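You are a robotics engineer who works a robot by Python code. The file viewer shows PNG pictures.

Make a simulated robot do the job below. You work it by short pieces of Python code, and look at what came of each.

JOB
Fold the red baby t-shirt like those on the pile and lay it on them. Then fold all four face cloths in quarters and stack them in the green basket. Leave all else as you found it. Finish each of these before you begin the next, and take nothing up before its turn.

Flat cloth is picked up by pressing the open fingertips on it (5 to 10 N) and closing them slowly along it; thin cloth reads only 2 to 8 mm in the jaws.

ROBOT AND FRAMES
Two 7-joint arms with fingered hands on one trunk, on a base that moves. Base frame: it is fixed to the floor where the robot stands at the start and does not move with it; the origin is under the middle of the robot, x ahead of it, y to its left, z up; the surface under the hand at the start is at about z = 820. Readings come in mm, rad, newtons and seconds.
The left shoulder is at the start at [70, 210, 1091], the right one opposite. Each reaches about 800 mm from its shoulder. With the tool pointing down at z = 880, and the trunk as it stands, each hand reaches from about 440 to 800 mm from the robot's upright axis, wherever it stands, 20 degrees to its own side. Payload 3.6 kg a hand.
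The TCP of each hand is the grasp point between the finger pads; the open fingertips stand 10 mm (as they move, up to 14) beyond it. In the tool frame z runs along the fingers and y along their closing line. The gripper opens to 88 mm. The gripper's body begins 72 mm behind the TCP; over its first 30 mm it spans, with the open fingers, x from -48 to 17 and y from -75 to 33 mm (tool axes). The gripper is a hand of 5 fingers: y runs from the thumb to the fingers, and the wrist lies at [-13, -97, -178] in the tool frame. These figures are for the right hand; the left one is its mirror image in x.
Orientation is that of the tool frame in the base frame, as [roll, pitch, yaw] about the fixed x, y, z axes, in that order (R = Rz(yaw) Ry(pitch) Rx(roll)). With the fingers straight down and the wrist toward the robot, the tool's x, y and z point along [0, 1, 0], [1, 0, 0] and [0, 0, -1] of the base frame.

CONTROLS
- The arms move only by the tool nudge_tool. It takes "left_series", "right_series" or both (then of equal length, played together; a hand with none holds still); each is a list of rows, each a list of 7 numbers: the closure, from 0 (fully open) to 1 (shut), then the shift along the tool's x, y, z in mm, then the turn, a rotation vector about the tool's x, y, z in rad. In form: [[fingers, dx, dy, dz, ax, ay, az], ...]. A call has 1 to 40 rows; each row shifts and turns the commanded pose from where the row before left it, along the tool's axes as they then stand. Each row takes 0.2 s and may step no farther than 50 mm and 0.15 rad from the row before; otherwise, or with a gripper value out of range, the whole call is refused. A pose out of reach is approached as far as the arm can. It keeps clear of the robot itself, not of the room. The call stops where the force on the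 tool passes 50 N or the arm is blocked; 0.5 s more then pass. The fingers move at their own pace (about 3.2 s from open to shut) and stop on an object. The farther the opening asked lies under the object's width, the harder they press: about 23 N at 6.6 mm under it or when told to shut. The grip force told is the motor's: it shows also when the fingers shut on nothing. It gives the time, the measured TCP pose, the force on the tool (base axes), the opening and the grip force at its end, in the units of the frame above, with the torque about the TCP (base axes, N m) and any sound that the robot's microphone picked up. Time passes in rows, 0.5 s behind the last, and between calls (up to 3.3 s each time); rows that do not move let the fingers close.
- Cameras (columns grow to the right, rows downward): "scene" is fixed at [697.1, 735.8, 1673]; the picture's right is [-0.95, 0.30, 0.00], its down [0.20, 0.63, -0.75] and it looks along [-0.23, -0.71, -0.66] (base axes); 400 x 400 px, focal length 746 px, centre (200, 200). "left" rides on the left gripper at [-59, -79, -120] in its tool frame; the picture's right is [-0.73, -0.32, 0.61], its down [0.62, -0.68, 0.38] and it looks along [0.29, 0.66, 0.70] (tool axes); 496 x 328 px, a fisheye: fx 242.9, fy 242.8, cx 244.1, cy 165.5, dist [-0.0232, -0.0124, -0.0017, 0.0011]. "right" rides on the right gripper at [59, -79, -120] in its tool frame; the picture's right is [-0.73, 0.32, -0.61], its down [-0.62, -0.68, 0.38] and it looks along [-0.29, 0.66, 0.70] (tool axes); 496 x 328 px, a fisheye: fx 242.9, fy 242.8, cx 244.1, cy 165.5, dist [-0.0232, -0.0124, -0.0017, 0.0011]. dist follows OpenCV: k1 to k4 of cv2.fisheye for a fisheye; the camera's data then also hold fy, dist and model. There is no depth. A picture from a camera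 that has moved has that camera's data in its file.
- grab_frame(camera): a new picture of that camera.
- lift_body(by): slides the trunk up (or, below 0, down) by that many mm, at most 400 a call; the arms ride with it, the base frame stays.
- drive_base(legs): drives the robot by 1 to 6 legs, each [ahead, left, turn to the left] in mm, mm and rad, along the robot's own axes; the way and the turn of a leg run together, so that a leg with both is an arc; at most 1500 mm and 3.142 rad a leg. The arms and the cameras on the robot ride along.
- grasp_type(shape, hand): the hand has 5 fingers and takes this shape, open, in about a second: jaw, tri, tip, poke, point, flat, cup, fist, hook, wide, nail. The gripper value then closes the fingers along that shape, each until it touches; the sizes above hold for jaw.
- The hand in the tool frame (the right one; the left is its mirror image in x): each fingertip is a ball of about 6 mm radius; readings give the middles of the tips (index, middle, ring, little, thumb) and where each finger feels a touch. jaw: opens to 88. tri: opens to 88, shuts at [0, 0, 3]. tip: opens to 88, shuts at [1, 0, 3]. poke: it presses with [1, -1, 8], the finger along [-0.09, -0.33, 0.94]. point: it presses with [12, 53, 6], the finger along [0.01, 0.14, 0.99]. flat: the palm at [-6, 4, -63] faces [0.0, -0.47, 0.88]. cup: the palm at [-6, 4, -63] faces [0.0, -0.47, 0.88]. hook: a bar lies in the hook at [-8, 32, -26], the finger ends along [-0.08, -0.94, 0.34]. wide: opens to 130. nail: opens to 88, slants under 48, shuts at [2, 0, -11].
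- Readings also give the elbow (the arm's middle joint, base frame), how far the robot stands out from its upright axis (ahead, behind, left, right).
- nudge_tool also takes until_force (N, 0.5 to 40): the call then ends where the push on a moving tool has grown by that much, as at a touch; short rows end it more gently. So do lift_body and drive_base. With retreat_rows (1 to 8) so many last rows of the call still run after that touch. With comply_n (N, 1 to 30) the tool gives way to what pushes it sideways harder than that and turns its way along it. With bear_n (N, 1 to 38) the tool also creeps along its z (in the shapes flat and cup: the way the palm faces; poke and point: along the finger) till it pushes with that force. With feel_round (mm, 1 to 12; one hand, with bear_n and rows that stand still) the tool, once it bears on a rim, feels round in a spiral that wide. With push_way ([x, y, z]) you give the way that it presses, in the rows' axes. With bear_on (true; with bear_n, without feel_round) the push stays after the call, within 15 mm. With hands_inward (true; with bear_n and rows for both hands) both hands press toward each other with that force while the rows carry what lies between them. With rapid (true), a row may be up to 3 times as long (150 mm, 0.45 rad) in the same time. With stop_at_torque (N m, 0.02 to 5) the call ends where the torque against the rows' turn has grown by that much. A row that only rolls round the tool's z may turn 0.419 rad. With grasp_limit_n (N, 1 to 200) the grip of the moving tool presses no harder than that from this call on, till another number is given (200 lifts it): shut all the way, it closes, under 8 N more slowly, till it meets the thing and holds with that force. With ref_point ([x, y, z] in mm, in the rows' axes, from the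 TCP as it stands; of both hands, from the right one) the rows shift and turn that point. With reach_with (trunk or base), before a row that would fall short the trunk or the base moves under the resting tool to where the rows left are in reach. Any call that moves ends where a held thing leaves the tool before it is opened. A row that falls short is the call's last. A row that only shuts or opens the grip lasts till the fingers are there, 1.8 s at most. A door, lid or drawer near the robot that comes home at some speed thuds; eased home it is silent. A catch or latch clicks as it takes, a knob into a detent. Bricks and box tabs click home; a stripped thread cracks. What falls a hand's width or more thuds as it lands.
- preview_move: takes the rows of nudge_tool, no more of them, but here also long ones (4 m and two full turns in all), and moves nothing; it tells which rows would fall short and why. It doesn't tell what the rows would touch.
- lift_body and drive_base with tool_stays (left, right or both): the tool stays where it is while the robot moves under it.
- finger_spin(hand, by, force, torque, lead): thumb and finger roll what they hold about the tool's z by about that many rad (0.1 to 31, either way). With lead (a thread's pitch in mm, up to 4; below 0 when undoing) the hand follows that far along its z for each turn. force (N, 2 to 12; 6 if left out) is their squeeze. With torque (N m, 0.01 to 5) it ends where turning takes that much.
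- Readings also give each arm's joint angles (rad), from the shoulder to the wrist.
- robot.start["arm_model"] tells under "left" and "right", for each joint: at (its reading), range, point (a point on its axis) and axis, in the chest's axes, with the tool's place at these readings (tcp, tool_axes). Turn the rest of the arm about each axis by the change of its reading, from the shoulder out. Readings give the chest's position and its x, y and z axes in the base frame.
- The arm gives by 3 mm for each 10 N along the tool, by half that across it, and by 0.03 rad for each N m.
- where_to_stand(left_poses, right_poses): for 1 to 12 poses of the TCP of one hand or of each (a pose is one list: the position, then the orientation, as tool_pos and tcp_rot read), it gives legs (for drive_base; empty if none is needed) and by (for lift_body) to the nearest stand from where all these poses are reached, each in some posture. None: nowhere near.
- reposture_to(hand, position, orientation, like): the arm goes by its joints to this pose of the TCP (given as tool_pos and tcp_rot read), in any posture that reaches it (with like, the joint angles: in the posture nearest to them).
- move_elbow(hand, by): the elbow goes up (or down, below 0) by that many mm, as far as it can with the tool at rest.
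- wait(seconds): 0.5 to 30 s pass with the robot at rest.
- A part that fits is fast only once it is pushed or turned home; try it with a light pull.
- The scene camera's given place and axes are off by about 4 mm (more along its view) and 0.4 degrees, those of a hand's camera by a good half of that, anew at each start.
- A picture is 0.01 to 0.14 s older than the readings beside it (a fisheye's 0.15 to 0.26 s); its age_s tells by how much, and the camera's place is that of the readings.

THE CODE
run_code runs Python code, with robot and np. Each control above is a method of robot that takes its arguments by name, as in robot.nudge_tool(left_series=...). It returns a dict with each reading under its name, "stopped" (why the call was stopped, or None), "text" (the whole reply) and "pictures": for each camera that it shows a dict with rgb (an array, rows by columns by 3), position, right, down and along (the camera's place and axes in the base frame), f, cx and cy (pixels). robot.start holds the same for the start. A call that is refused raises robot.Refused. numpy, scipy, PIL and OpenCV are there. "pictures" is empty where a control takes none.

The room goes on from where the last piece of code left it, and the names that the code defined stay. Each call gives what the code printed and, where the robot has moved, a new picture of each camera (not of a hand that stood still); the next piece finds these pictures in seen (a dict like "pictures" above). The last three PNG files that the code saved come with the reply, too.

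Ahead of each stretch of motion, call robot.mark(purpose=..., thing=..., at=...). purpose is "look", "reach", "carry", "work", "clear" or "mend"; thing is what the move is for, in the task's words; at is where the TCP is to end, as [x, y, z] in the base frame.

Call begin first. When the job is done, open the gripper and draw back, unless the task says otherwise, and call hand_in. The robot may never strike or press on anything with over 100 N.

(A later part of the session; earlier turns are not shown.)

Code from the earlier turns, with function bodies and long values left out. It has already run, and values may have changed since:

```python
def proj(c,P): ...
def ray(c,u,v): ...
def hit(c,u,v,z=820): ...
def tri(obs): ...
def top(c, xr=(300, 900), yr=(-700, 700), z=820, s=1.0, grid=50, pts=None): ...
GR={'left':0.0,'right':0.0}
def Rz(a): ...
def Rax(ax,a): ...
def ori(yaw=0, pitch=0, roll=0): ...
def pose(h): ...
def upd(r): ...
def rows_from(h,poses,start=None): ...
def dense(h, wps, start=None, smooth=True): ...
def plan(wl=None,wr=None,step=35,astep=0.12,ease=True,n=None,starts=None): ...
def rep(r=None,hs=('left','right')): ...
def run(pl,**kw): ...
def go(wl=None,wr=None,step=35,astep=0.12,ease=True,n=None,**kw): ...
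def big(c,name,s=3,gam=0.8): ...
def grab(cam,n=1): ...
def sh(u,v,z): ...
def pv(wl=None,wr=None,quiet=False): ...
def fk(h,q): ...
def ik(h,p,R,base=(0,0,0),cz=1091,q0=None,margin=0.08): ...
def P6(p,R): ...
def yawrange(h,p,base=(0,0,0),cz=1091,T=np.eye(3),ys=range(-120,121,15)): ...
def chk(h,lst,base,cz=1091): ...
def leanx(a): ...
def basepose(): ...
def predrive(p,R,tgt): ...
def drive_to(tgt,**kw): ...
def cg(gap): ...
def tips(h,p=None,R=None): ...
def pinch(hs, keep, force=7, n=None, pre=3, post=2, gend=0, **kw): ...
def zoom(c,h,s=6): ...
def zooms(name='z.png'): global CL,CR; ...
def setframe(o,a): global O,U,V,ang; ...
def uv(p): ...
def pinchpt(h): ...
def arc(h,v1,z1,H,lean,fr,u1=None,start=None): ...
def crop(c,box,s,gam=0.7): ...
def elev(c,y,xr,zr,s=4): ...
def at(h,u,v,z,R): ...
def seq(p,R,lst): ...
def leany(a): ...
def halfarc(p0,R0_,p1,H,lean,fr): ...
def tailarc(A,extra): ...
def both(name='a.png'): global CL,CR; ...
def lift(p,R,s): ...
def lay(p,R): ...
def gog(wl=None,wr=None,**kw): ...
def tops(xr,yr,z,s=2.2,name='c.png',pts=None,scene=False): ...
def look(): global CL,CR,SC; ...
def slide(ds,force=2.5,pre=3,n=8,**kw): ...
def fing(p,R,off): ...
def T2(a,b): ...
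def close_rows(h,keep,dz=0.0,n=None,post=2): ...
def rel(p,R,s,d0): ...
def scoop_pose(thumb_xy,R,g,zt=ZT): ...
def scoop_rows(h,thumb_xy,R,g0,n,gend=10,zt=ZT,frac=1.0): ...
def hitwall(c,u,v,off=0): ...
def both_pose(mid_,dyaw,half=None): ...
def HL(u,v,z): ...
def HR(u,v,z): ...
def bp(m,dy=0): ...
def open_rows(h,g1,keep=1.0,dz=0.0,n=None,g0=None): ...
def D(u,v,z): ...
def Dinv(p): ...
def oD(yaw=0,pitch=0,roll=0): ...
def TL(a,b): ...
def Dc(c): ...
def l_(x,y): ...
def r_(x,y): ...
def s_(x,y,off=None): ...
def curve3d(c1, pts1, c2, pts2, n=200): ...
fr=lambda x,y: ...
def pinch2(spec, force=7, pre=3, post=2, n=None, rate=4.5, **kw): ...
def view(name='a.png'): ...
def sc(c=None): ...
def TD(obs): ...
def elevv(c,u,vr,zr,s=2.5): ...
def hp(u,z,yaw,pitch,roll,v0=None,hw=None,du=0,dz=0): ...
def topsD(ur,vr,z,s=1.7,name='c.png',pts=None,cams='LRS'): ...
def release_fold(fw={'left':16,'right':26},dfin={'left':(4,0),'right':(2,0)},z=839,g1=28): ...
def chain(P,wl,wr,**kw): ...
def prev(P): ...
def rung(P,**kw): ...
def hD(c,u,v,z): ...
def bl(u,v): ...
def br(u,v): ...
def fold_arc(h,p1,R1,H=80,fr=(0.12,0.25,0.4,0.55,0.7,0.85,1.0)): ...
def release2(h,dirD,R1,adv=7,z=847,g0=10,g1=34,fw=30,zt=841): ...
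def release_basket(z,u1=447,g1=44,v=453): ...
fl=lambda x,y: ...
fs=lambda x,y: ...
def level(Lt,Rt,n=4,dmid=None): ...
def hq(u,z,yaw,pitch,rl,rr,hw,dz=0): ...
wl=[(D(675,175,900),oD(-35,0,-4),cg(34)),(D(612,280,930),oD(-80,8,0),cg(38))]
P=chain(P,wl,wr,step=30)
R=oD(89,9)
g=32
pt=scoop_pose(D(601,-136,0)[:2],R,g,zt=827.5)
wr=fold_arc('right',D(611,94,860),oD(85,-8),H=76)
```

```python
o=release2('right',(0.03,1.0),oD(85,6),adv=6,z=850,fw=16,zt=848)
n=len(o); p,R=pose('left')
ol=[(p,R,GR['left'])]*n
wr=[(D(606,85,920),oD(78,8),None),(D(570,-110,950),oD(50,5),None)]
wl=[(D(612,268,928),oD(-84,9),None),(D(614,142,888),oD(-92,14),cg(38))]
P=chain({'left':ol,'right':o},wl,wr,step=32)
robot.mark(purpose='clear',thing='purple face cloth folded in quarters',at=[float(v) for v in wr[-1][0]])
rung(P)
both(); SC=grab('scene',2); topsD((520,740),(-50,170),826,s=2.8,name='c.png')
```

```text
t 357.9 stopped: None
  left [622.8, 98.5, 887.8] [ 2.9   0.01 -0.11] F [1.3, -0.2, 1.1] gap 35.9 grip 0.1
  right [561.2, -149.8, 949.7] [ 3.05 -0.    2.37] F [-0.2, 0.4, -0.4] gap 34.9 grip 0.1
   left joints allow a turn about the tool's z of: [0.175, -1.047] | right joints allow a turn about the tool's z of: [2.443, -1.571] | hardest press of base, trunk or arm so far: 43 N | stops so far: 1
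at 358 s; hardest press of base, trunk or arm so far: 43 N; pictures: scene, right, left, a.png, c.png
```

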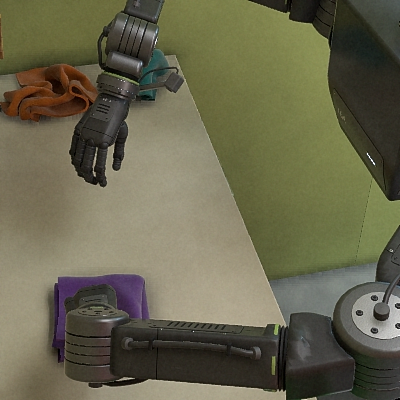

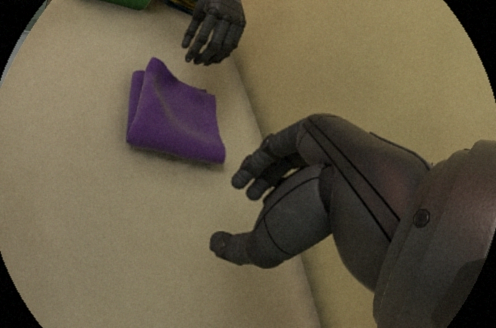

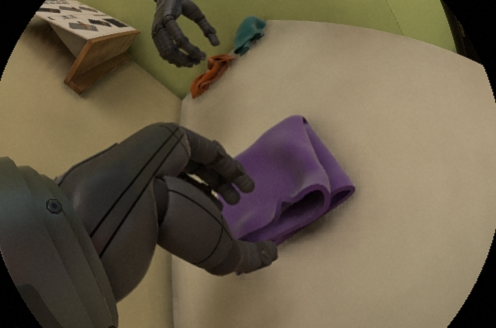

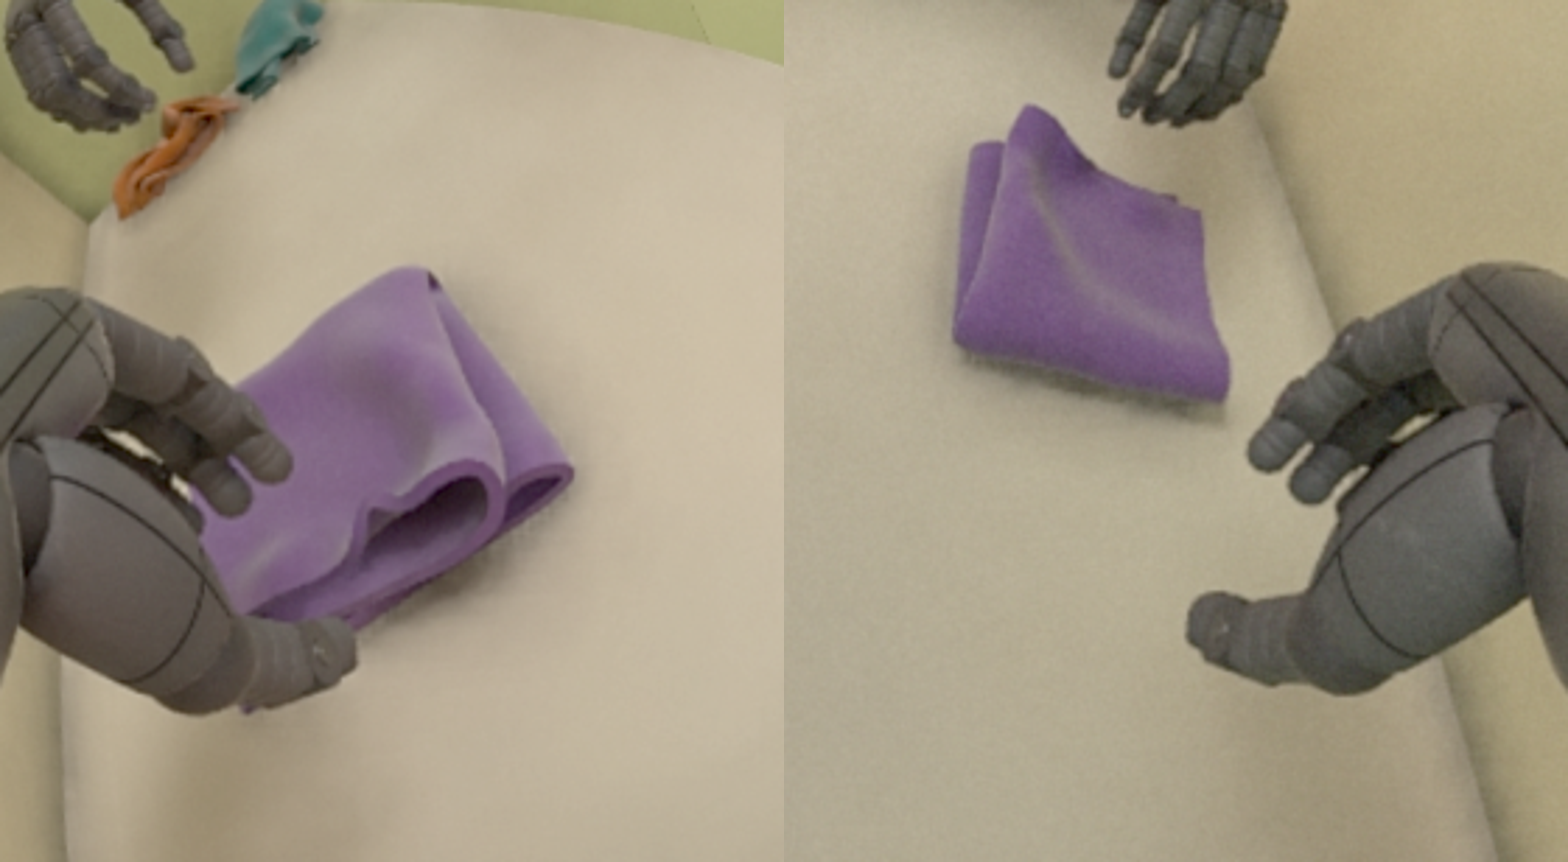

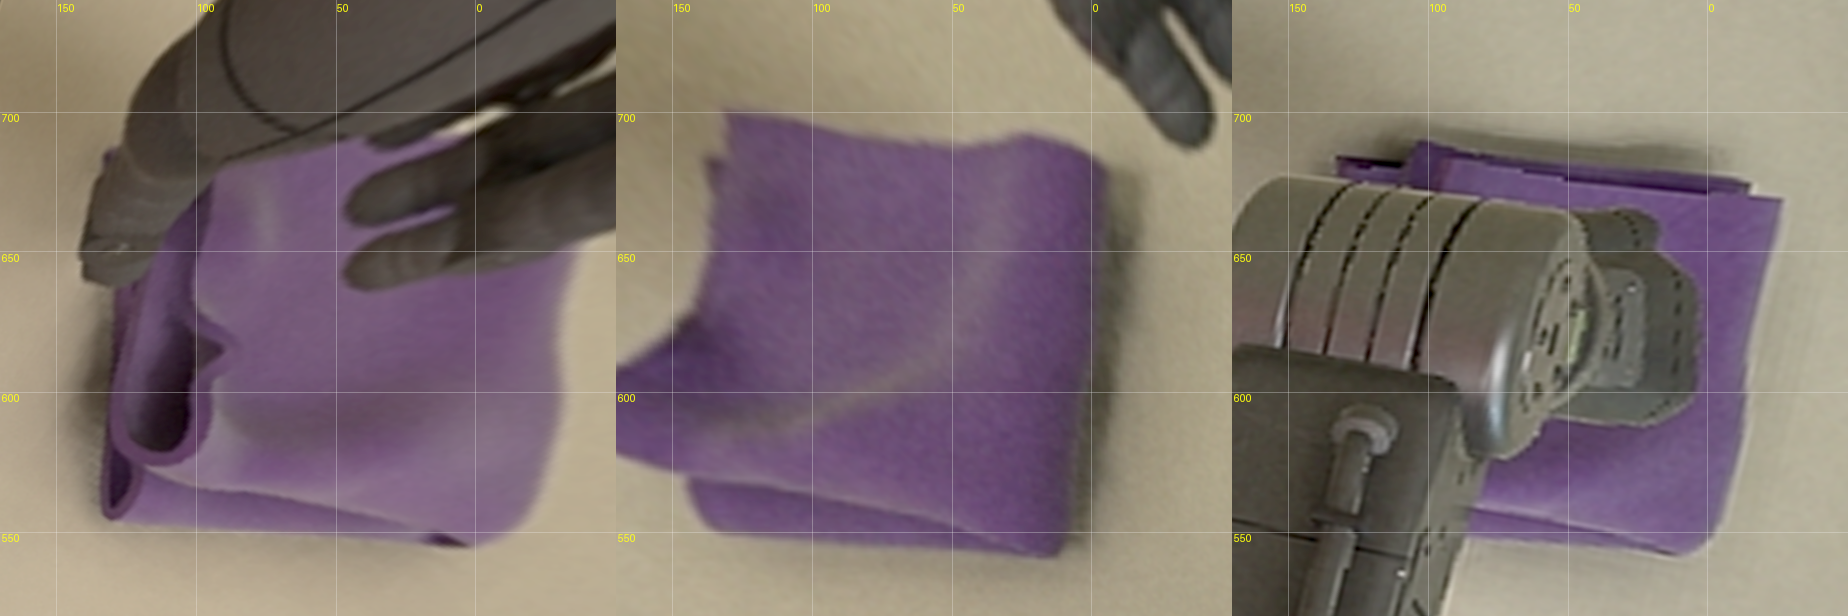

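```python
R=oD(-92,16); g=40
pt=scoop_pose(D(617,139,0)[:2],R,g,zt=827.5); print(Dinv(pt))
robot.mark(purpose='reach',thing='open edge of the folded purple face cloth',at=[float(v) for v in pt])
gog([(pt+[0,0,20],R,cg(g)),(pt+[0,0,1.5],R,cg(g))],None,step=14)
robot.mark(purpose='work',thing='pinch all four layers of the purple face cloth',at=[float(v) for v in pt])
pinch2({'left':dict(keep=-0.6)},force=7,pre=2,grasp_limit_n=10)
both()
```

```text
[616.14700293 114.57335974 836.58909464]
t 359.8 stopped: None
  left [622.2, 70.8, 838.5] [ 2.87 -0.   -0.11] F [1.3, -0.6, 2.7] gap 38.4 grip 0.0
   left joints allow a turn about the tool's z of: [0.349, -0.873] | hardest press of base, trunk or arm so far: 43 N | stops so far: 1
t 362.6 stopped: None
  left [622.8, 78.4, 835.3] [ 2.86 -0.01 -0.1 ] F [1.1, -3.6, 9.4] gap 17.3 grip 10.2
   left_mean force: [0.57, -3.65, 9.72] | right_mean force: [-0.09, 0.19, -0.48] | left joints allow a turn about the tool's z of: [0.349, -0.873] | hardest press of base, trunk or arm so far: 43 N | stops so far: 1
left [[-4.7, 15.9, 3.3], [8.9, 16.2, 3.2], [24.4, 11.9, 0.7], [35.1, 12.1, -9.8], [-1.0, -6.0, 0.2]]
at 363 s; hardest press of base, trunk or arm so far: 43 N; pictures: scene, left, a.png
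```

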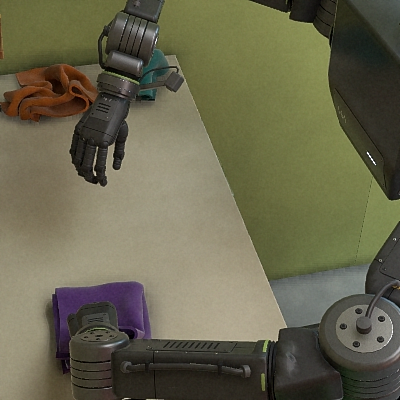

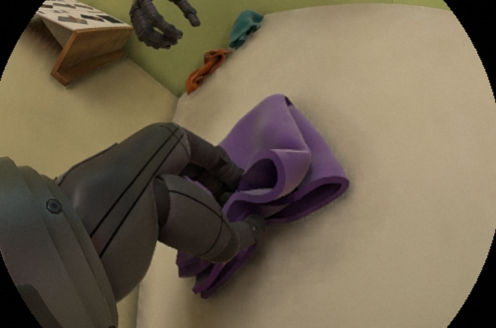

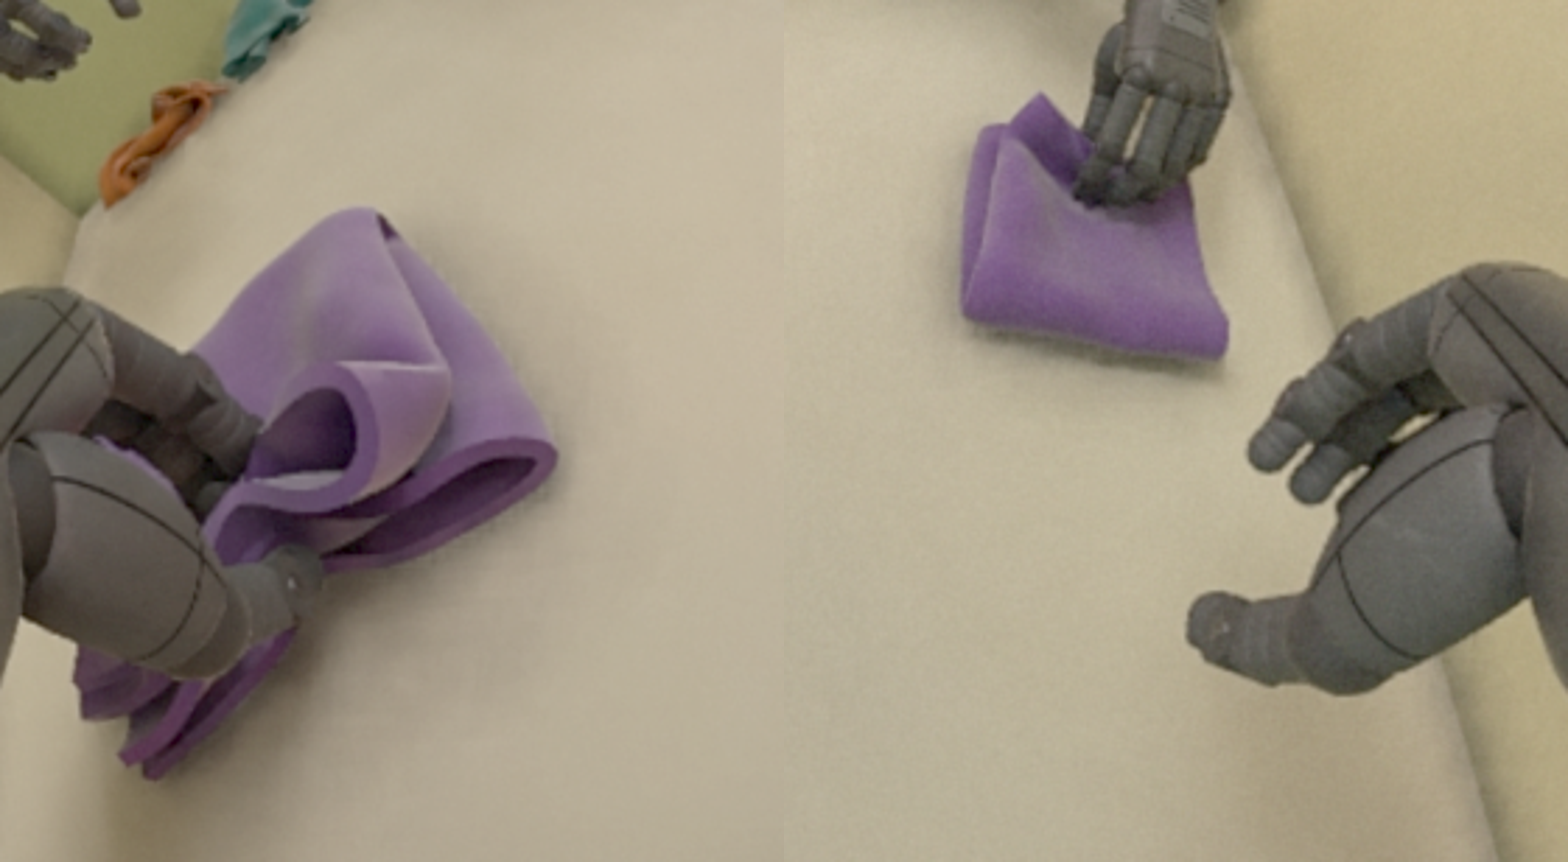

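```python
p,R=pose('left')
wl=[(p+D(0,-6,30),R,None),(p+D(-2,-8,65),oD(-88,18),None)]
robot.mark(purpose='carry',thing='folded purple face cloth to the green basket',at=[float(v) for v in D(455,455,870)])
gog(wl,None,step=22)
both()
```

```text
t 364.1 stopped: None
  left [621.0, 72.0, 896.8] [ 2.83  0.   -0.04] F [0.8, 0.0, 0.3] gap 12.9 grip 10.6
   left joints allow a turn about the tool's z of: [0.349, -0.873] | hardest press of base, trunk or arm so far: 43 N | stops so far: 1
at 364 s; hardest press of base, trunk or arm so far: 43 N; pictures: scene, left, a.png
```

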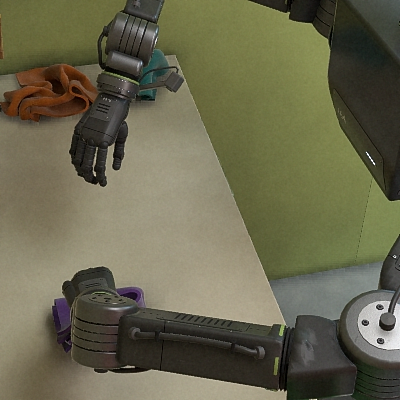

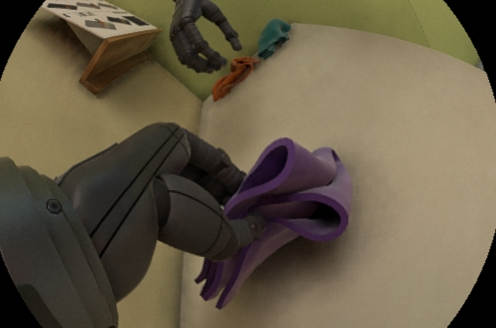

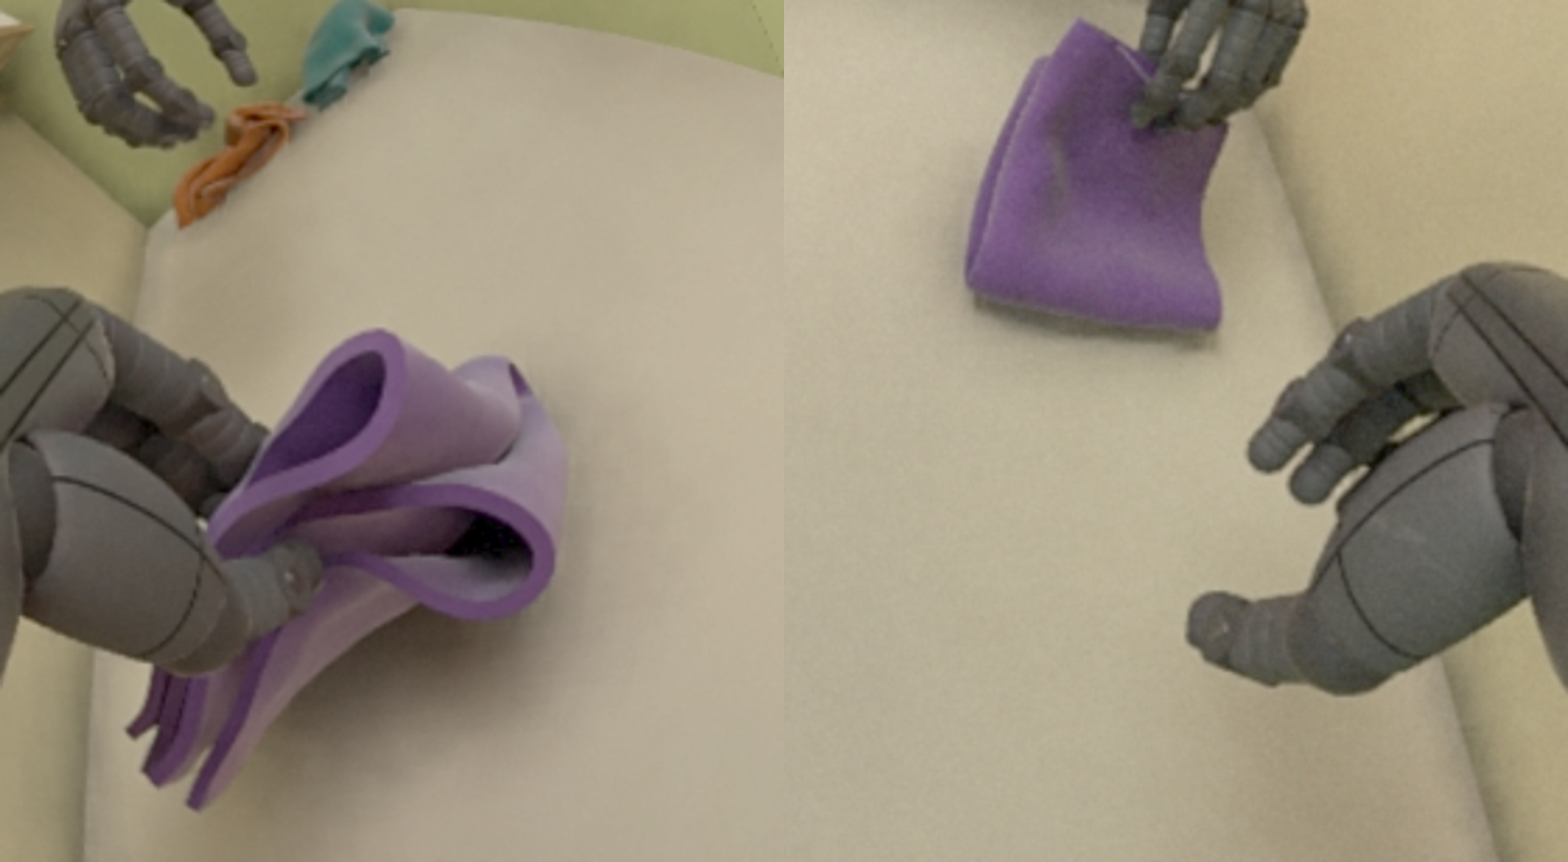

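```python
wl=[(D(605,135,965),oD(-76,16),None),(D(570,235,1030),oD(-50,15),None),(D(535,320,1058),oD(-25,15),None),(D(510,420,1055),oD(-5,15),None),(D(515,453,1005),oD(0,17),None)]
gog(wl,None,step=30)
CL=grab('left',1)
big(CL,'a.png',3,0.5); topsD((340,640),(290,620),900,s=2.4,cams='L')
```

```text
t 369.0 stopped: None
  left [545.8, 415.9, 1005.2] [2.84 0.   1.5 ] F [-0.8, -0.2, 1.0] gap 12.1 grip 10.0
   left joints allow a turn about the tool's z of: [1.047, -1.047] | hardest press of base, trunk or arm so far: 43 N | stops so far: 1
at 369 s; hardest press of base, trunk or arm so far: 43 N; pictures: scene, left, a.png, c.png
```

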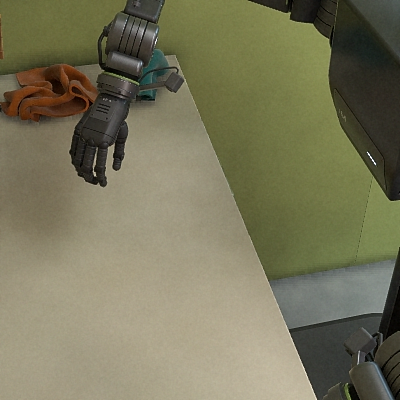

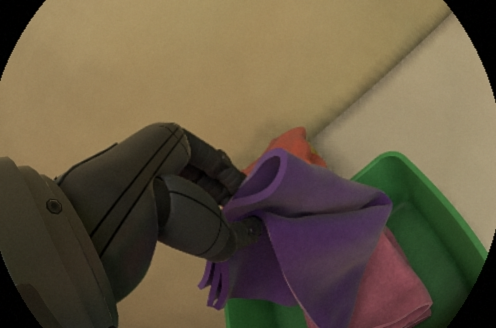

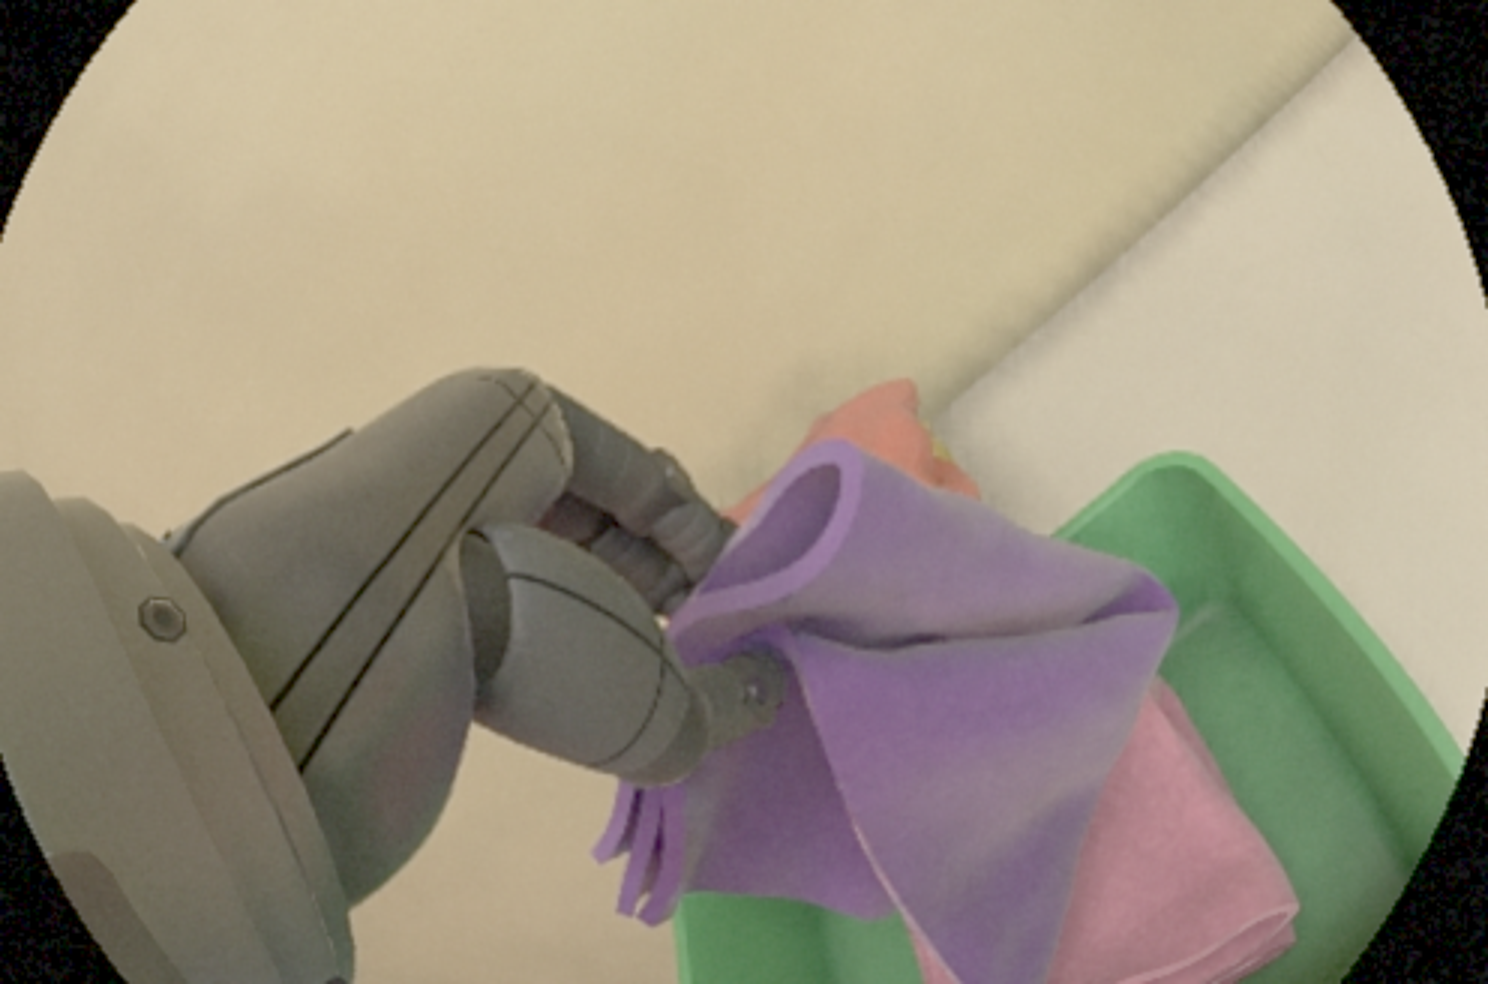

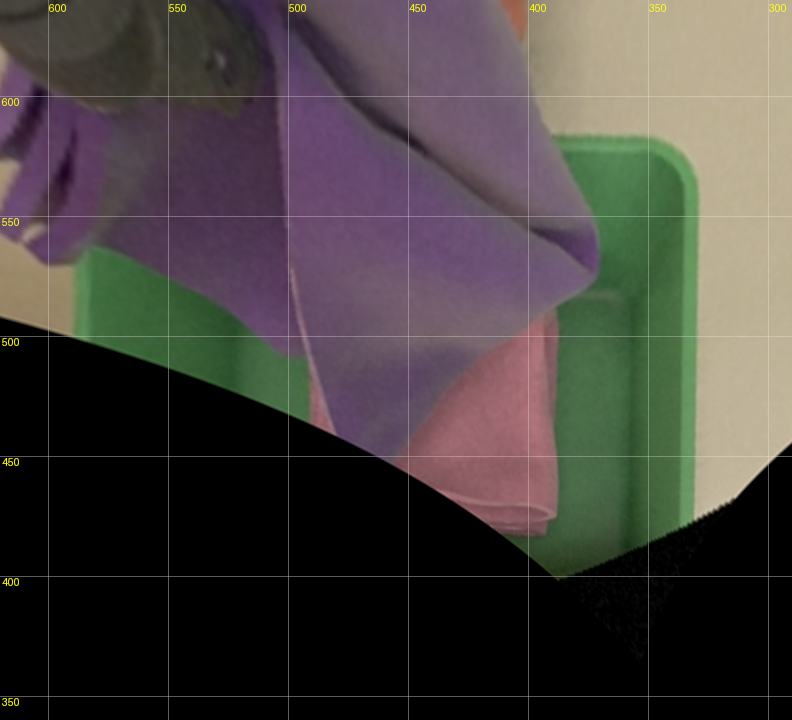

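```python
wl=[(D(515,448,1070),oD(0,17),None),(D(520,420,1120),oD(-8,20),None),(D(555,290,1120),oD(-40,22),None),(D(600,170,1070),oD(-72,18),None),(D(610,140,1035),oD(-80,16),None)]
robot.mark(purpose='mend',thing='purple face cloth, bottom layer fell open',at=[float(v) for v in wl[-1][0]])
gog(wl,None,step=32)
robot.wait(seconds=0.5)
CL=grab('left',1); CR=grab('right',1); SC=grab('scene',1)
big(CL,'a.png',3,0.5); crop(SC,(0,200,200,400),5,0.5).save('b.png'); big(CR,'c.png',3,0.5)
```

```text
t 372.9 stopped: None
  left [619.0, 96.5, 1035.8] [ 2.86 -0.    0.11] F [0.6, -0.6, 0.6] gap 11.6 grip 10.2
   left joints allow a turn about the tool's z of: [0.349, -2.967] | hardest press of base, trunk or arm so far: 43 N | stops so far: 1
at 374 s; hardest press of base, trunk or arm so far: 43 N; pictures: scene, left, a.png, b.png, c.png
```

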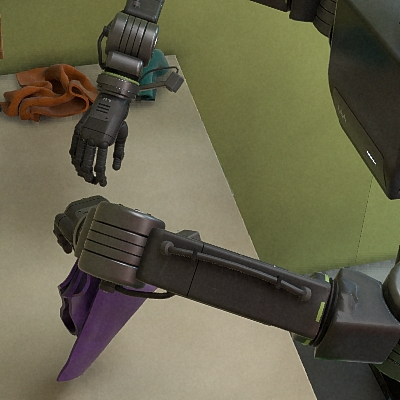

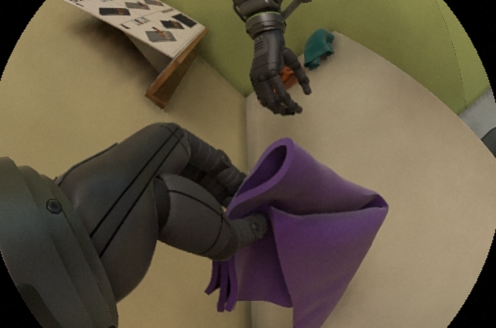

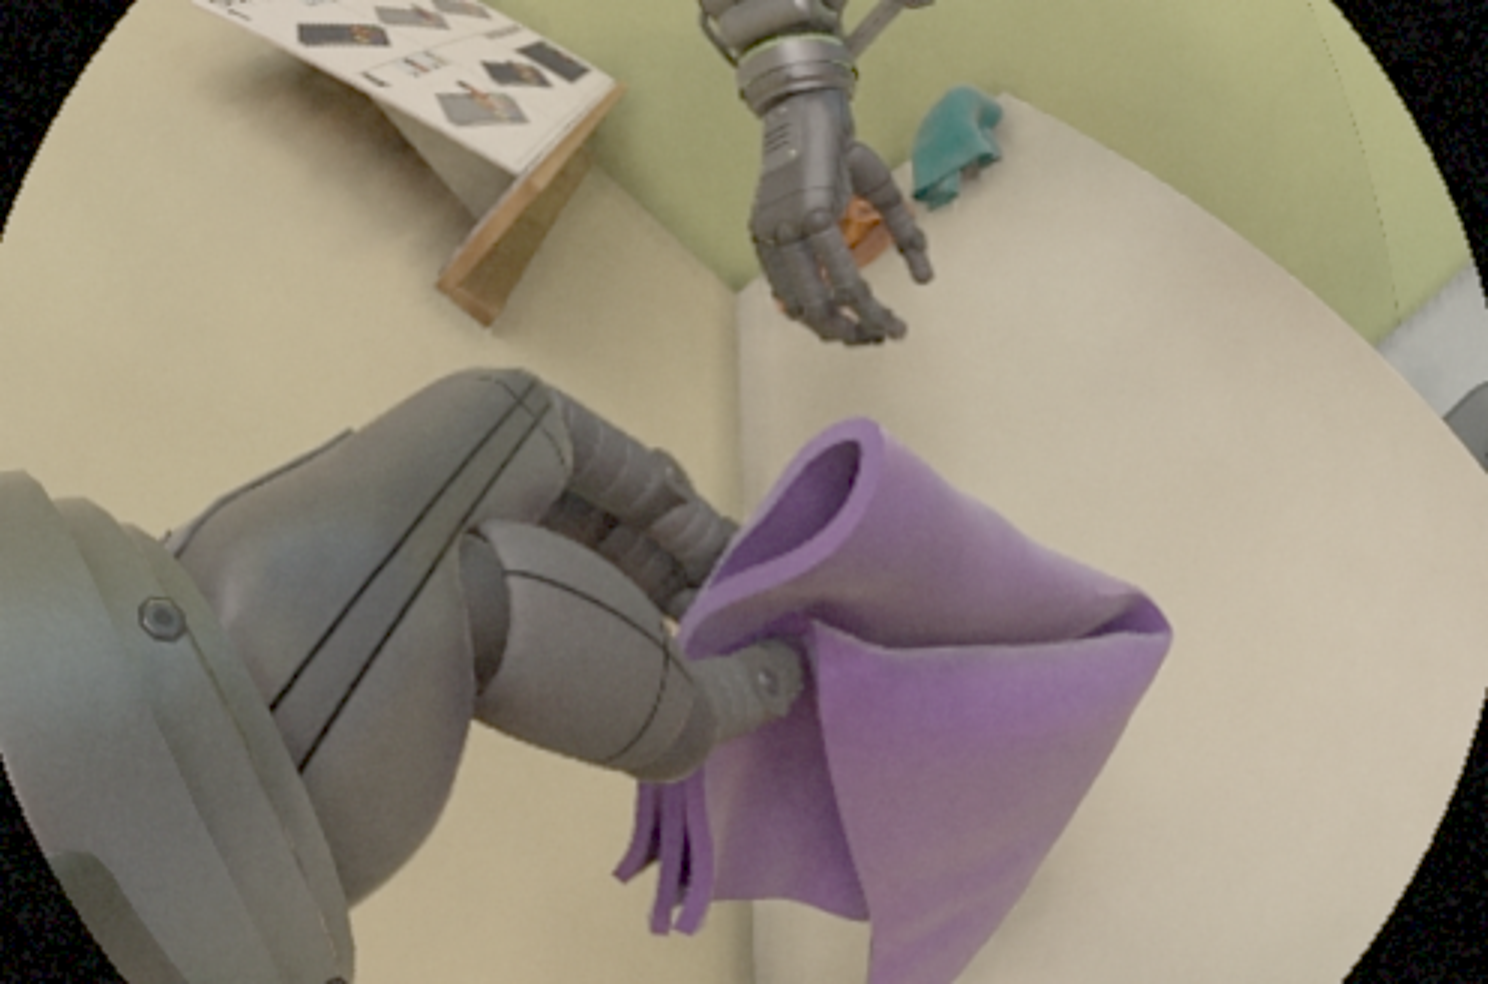

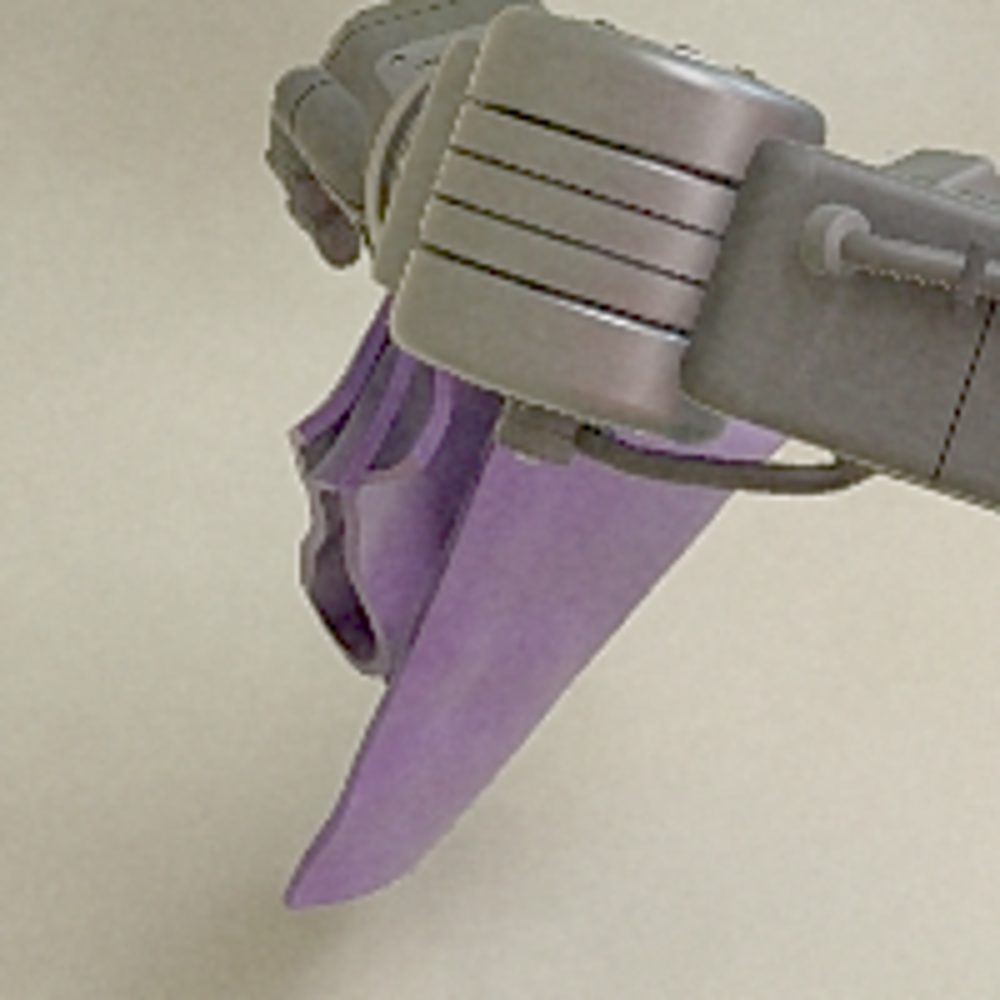

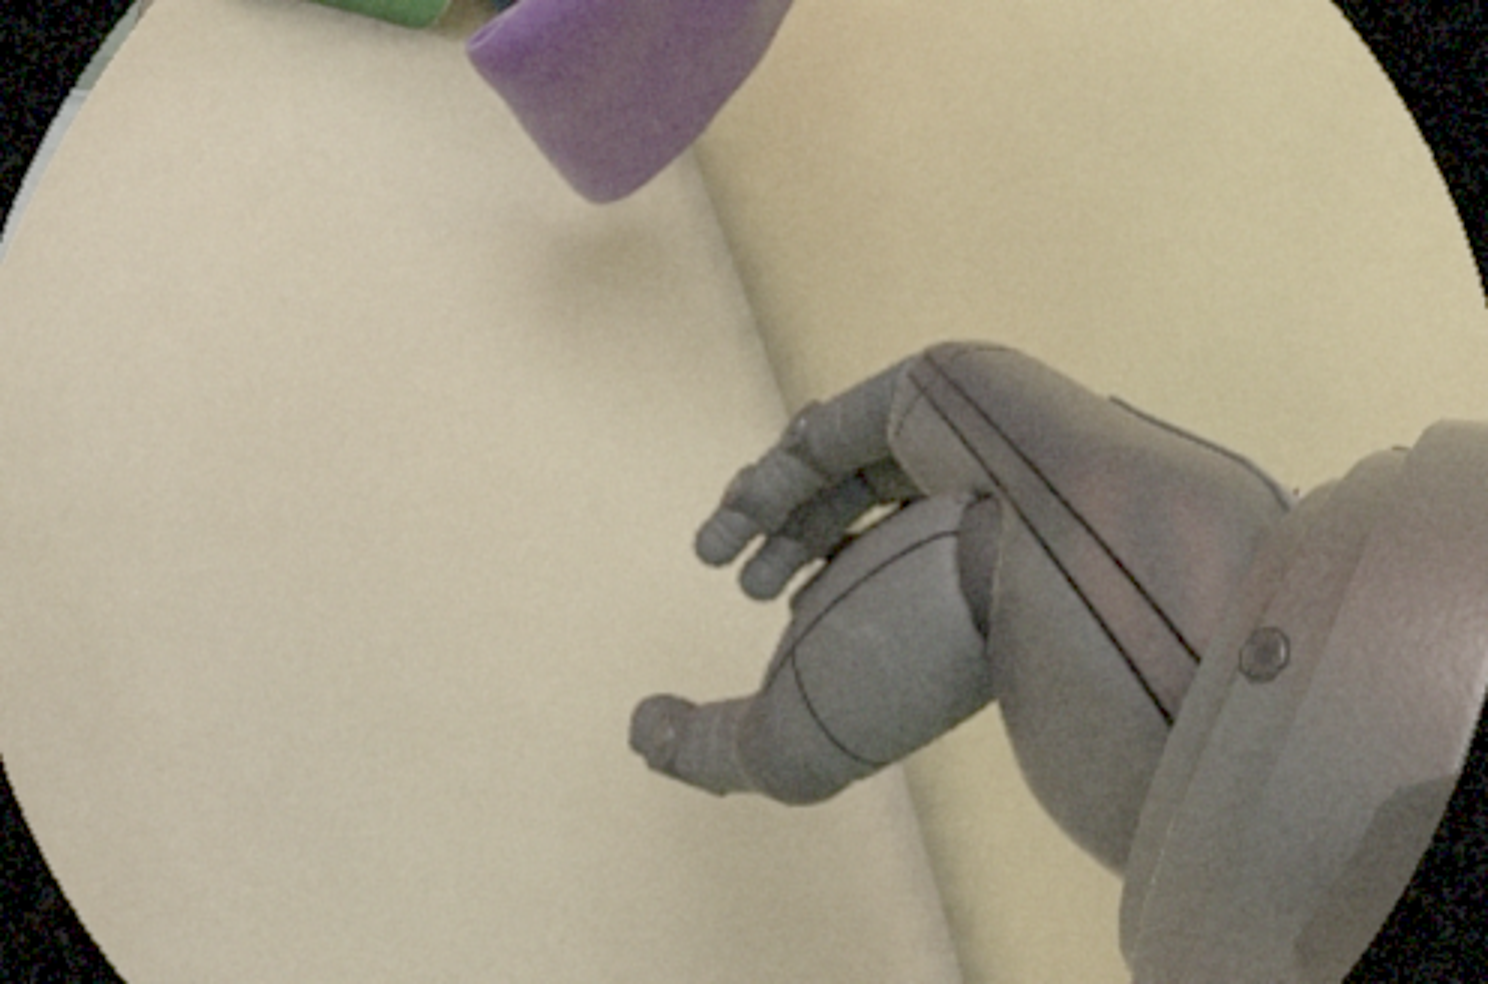

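```python
fs=lambda x,y:(x/5-.5,200+y/5-.5); f3=lambda x,y:(x/3-.5,y/3-.5)
print('C',TD([(CL,*f3(1170,630)),(CR,*f3(470,45))]))
print('low',TD([(sc(),*fs(400,880)),(CR,*f3(605,200))]),TD([(sc(),*fs(340,900)),(CR,*f3(605,200))]))
print('spine far',TD([(sc(),*fs(375,675)),(CL,*f3(860,918))]))
print('corners',TD([(sc(),*fs(295,437)),(CL,*f3(620,878))]),TD([(sc(),*fs(345,485)),(CL,*f3(660,930))]),TD([(sc(),*fs(415,460)),(CL,*f3(690,930))]))
for z in (840,850,860,870,880): print(z,hD(sc(),*fs(288,905),z))
print(Dinv(pose('left')[0]))
```

```text
C (array([537.6, 124.8, 932.8]), [1.2, 1.2])
low (array([662.1, 172.6, 845.9]), [5.3, 5.3]) (array([672.3, 176.9, 843.1]), [1.3, 1.3])
spine far (array([655.8, 175.6, 934.9]), [2.7, 2.7])
corners (array([ 662.7,  180.3, 1026.9]), [0.0, 0.0]) (array([ 653.1,  193.8, 1022.6]), [0.1, 0.1]) (array([ 636.4,  197.7, 1030.3]), [0.6, 0.6])
840 [687.1 172.2 840. ]
850 [686.6 179.5 850. ]
860 [686.  186.8 860. ]
870 [685.4 194.  870. ]
880 [684.9 201.3 880. ]
[ 610.76064739  139.4441881  1035.8       ]
at 374 s; hardest press of base, trunk or arm so far: 43 N; pictures: none, as the robot has not moved
```

```python
wl=[(D(598,185,1022),oD(-90,12),None),(D(596,165,990),oD(-94,8),None),(D(595,138,957),oD(-96,4),None),(D(594,108,928),oD(-97,0),None),(D(594,66,900),oD(-97,-4),None),(D(594,30,858),oD(-97,-8),None)]
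pr,Rr=pose('right'); q=D(555,-215,945)
wr=[(pr+(q-pr)*f,Rr,None) for f in (0.1,0.3,0.55,0.8,0.95,1.0)]
robot.mark(purpose='mend',thing='lay the purple face cloth down, loose layer up',at=[float(v) for v in wl[-1][0]])
gog(wl,wr,step=22)
both(); SC=grab('scene',2); topsD((480,760),(-50,250),830,s=2.0,name='c.png')
```

```text
t 378.0 stopped: None
  left [594.8, -11.4, 857.8] [-3.    0.   -0.19] F [-0.6, -0.2, 0.3] gap 7.1 grip 10.6
  right [538.5, -253.8, 945.4] [ 3.05 -0.    2.37] F [-0.3, 0.5, -0.5] gap 34.9 grip 0.0
   left joints allow a turn about the tool's z of: [0.698, -0.698] | right joints allow a turn about the tool's z of: [2.618, -1.571] | hardest press of base, trunk or arm so far: 43 N | stops so far: 1
at 378 s; hardest press of base, trunk or arm so far: 43 N; pictures: scene, right, left, a.png, c.png
```

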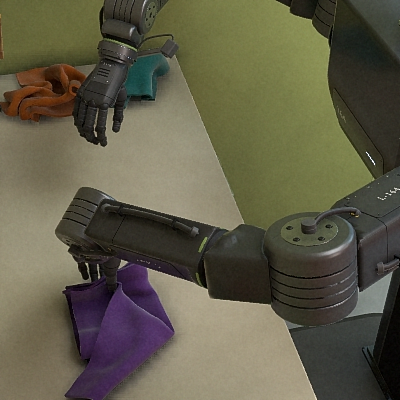

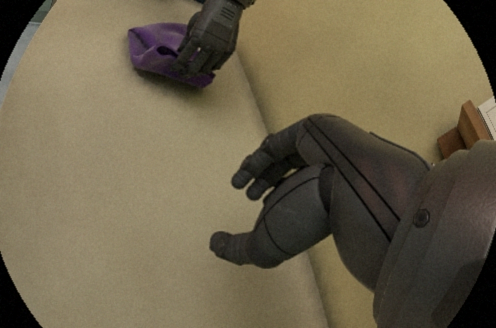

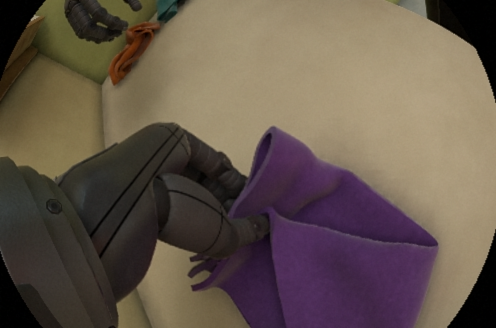

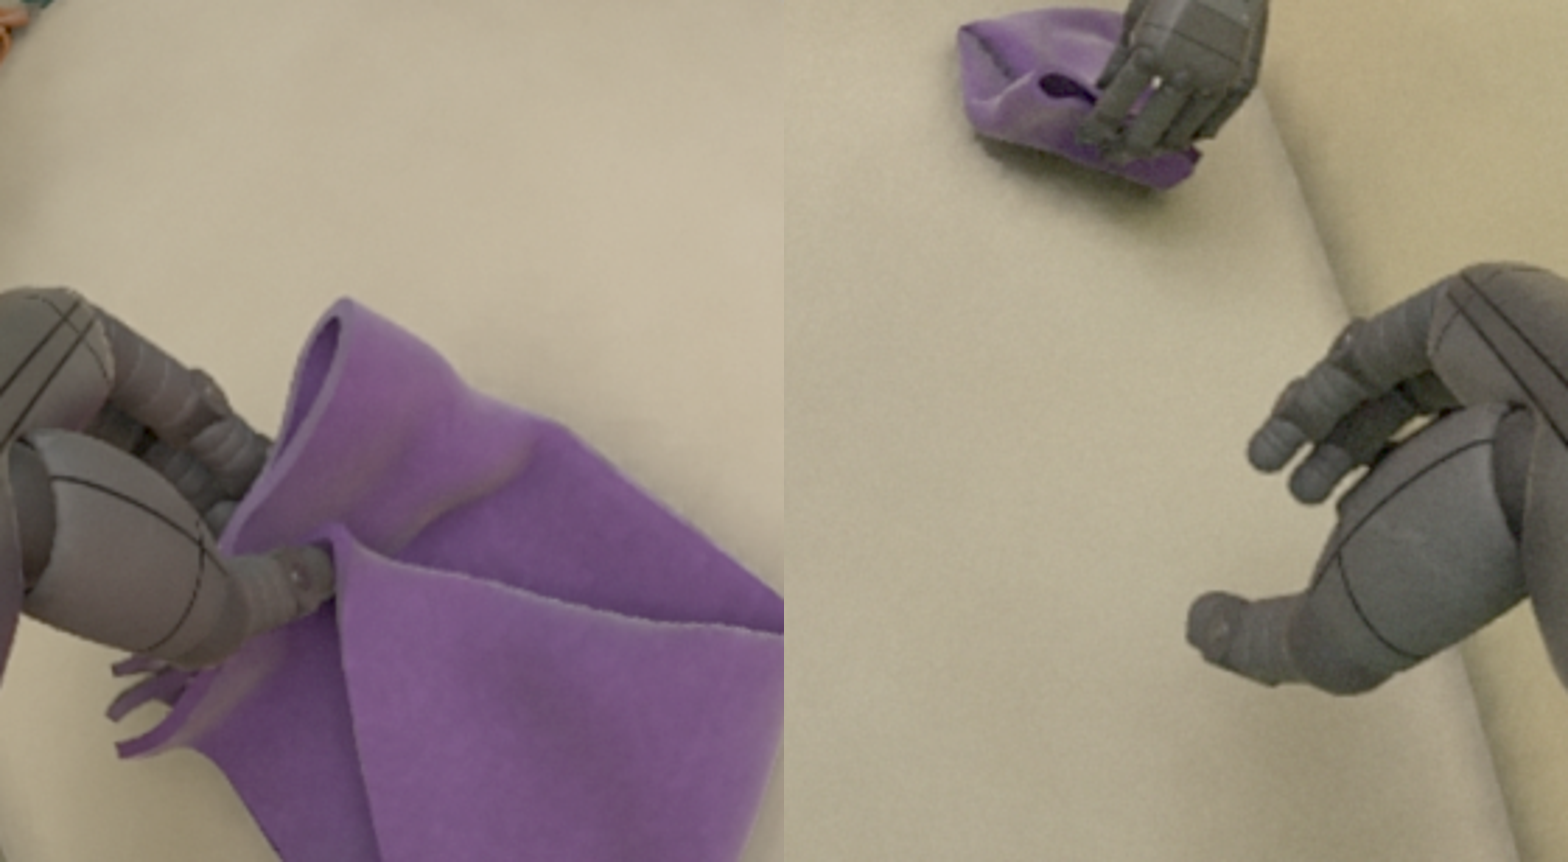

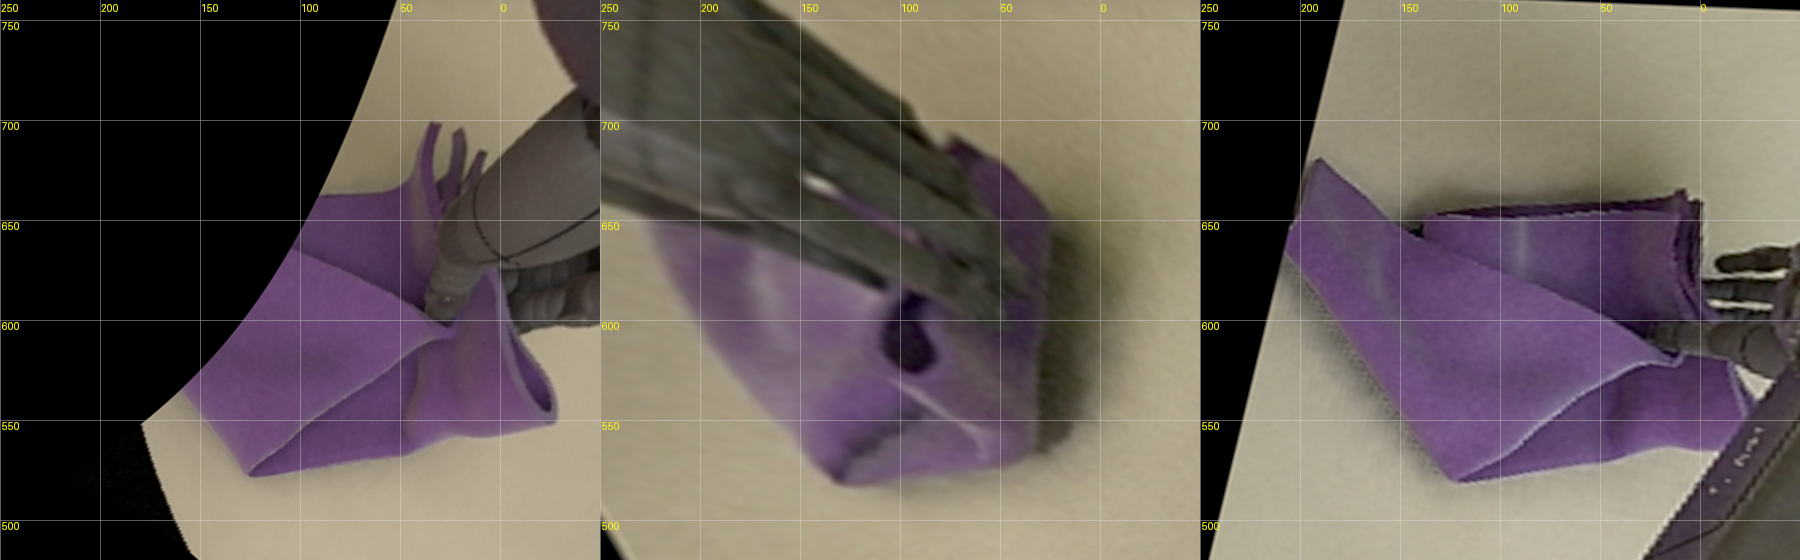

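```python
o=release2('left',(-0.05,-1.0),oD(-97,4),adv=2,z=850,fw=14,zt=850)
P={'left':o}
wl=[(D(615,50,905),oD(-65,4),None),(D(655,170,890),oD(5,0),cg(32)),(D(660,180,875),oD(15,-2),cg(32))]
P=chain(P,wl,None,step=30,astep=0.14)
robot.mark(purpose='mend',thing='loose corner of the purple face cloth',at=[float(v) for v in wl[-1][0]])
rung(P)
look(); big(CL,'a.png',3,0.5); topsD((480,760),(-50,250),828,s=2.6,name='c.png',cams='LS')
```

```text
t 383.9 stopped: None
  left [670.7, 134.7, 874.9] [-3.1   0.    1.76] F [0.2, -1.1, 0.5] gap 32.6 grip 0.1
   left joints allow a turn about the tool's z of: [1.92, -1.222] | hardest press of base, trunk or arm so far: 43 N | stops so far: 1
at 384 s; hardest press of base, trunk or arm so far: 43 N; pictures: scene, left, a.png, c.png
```

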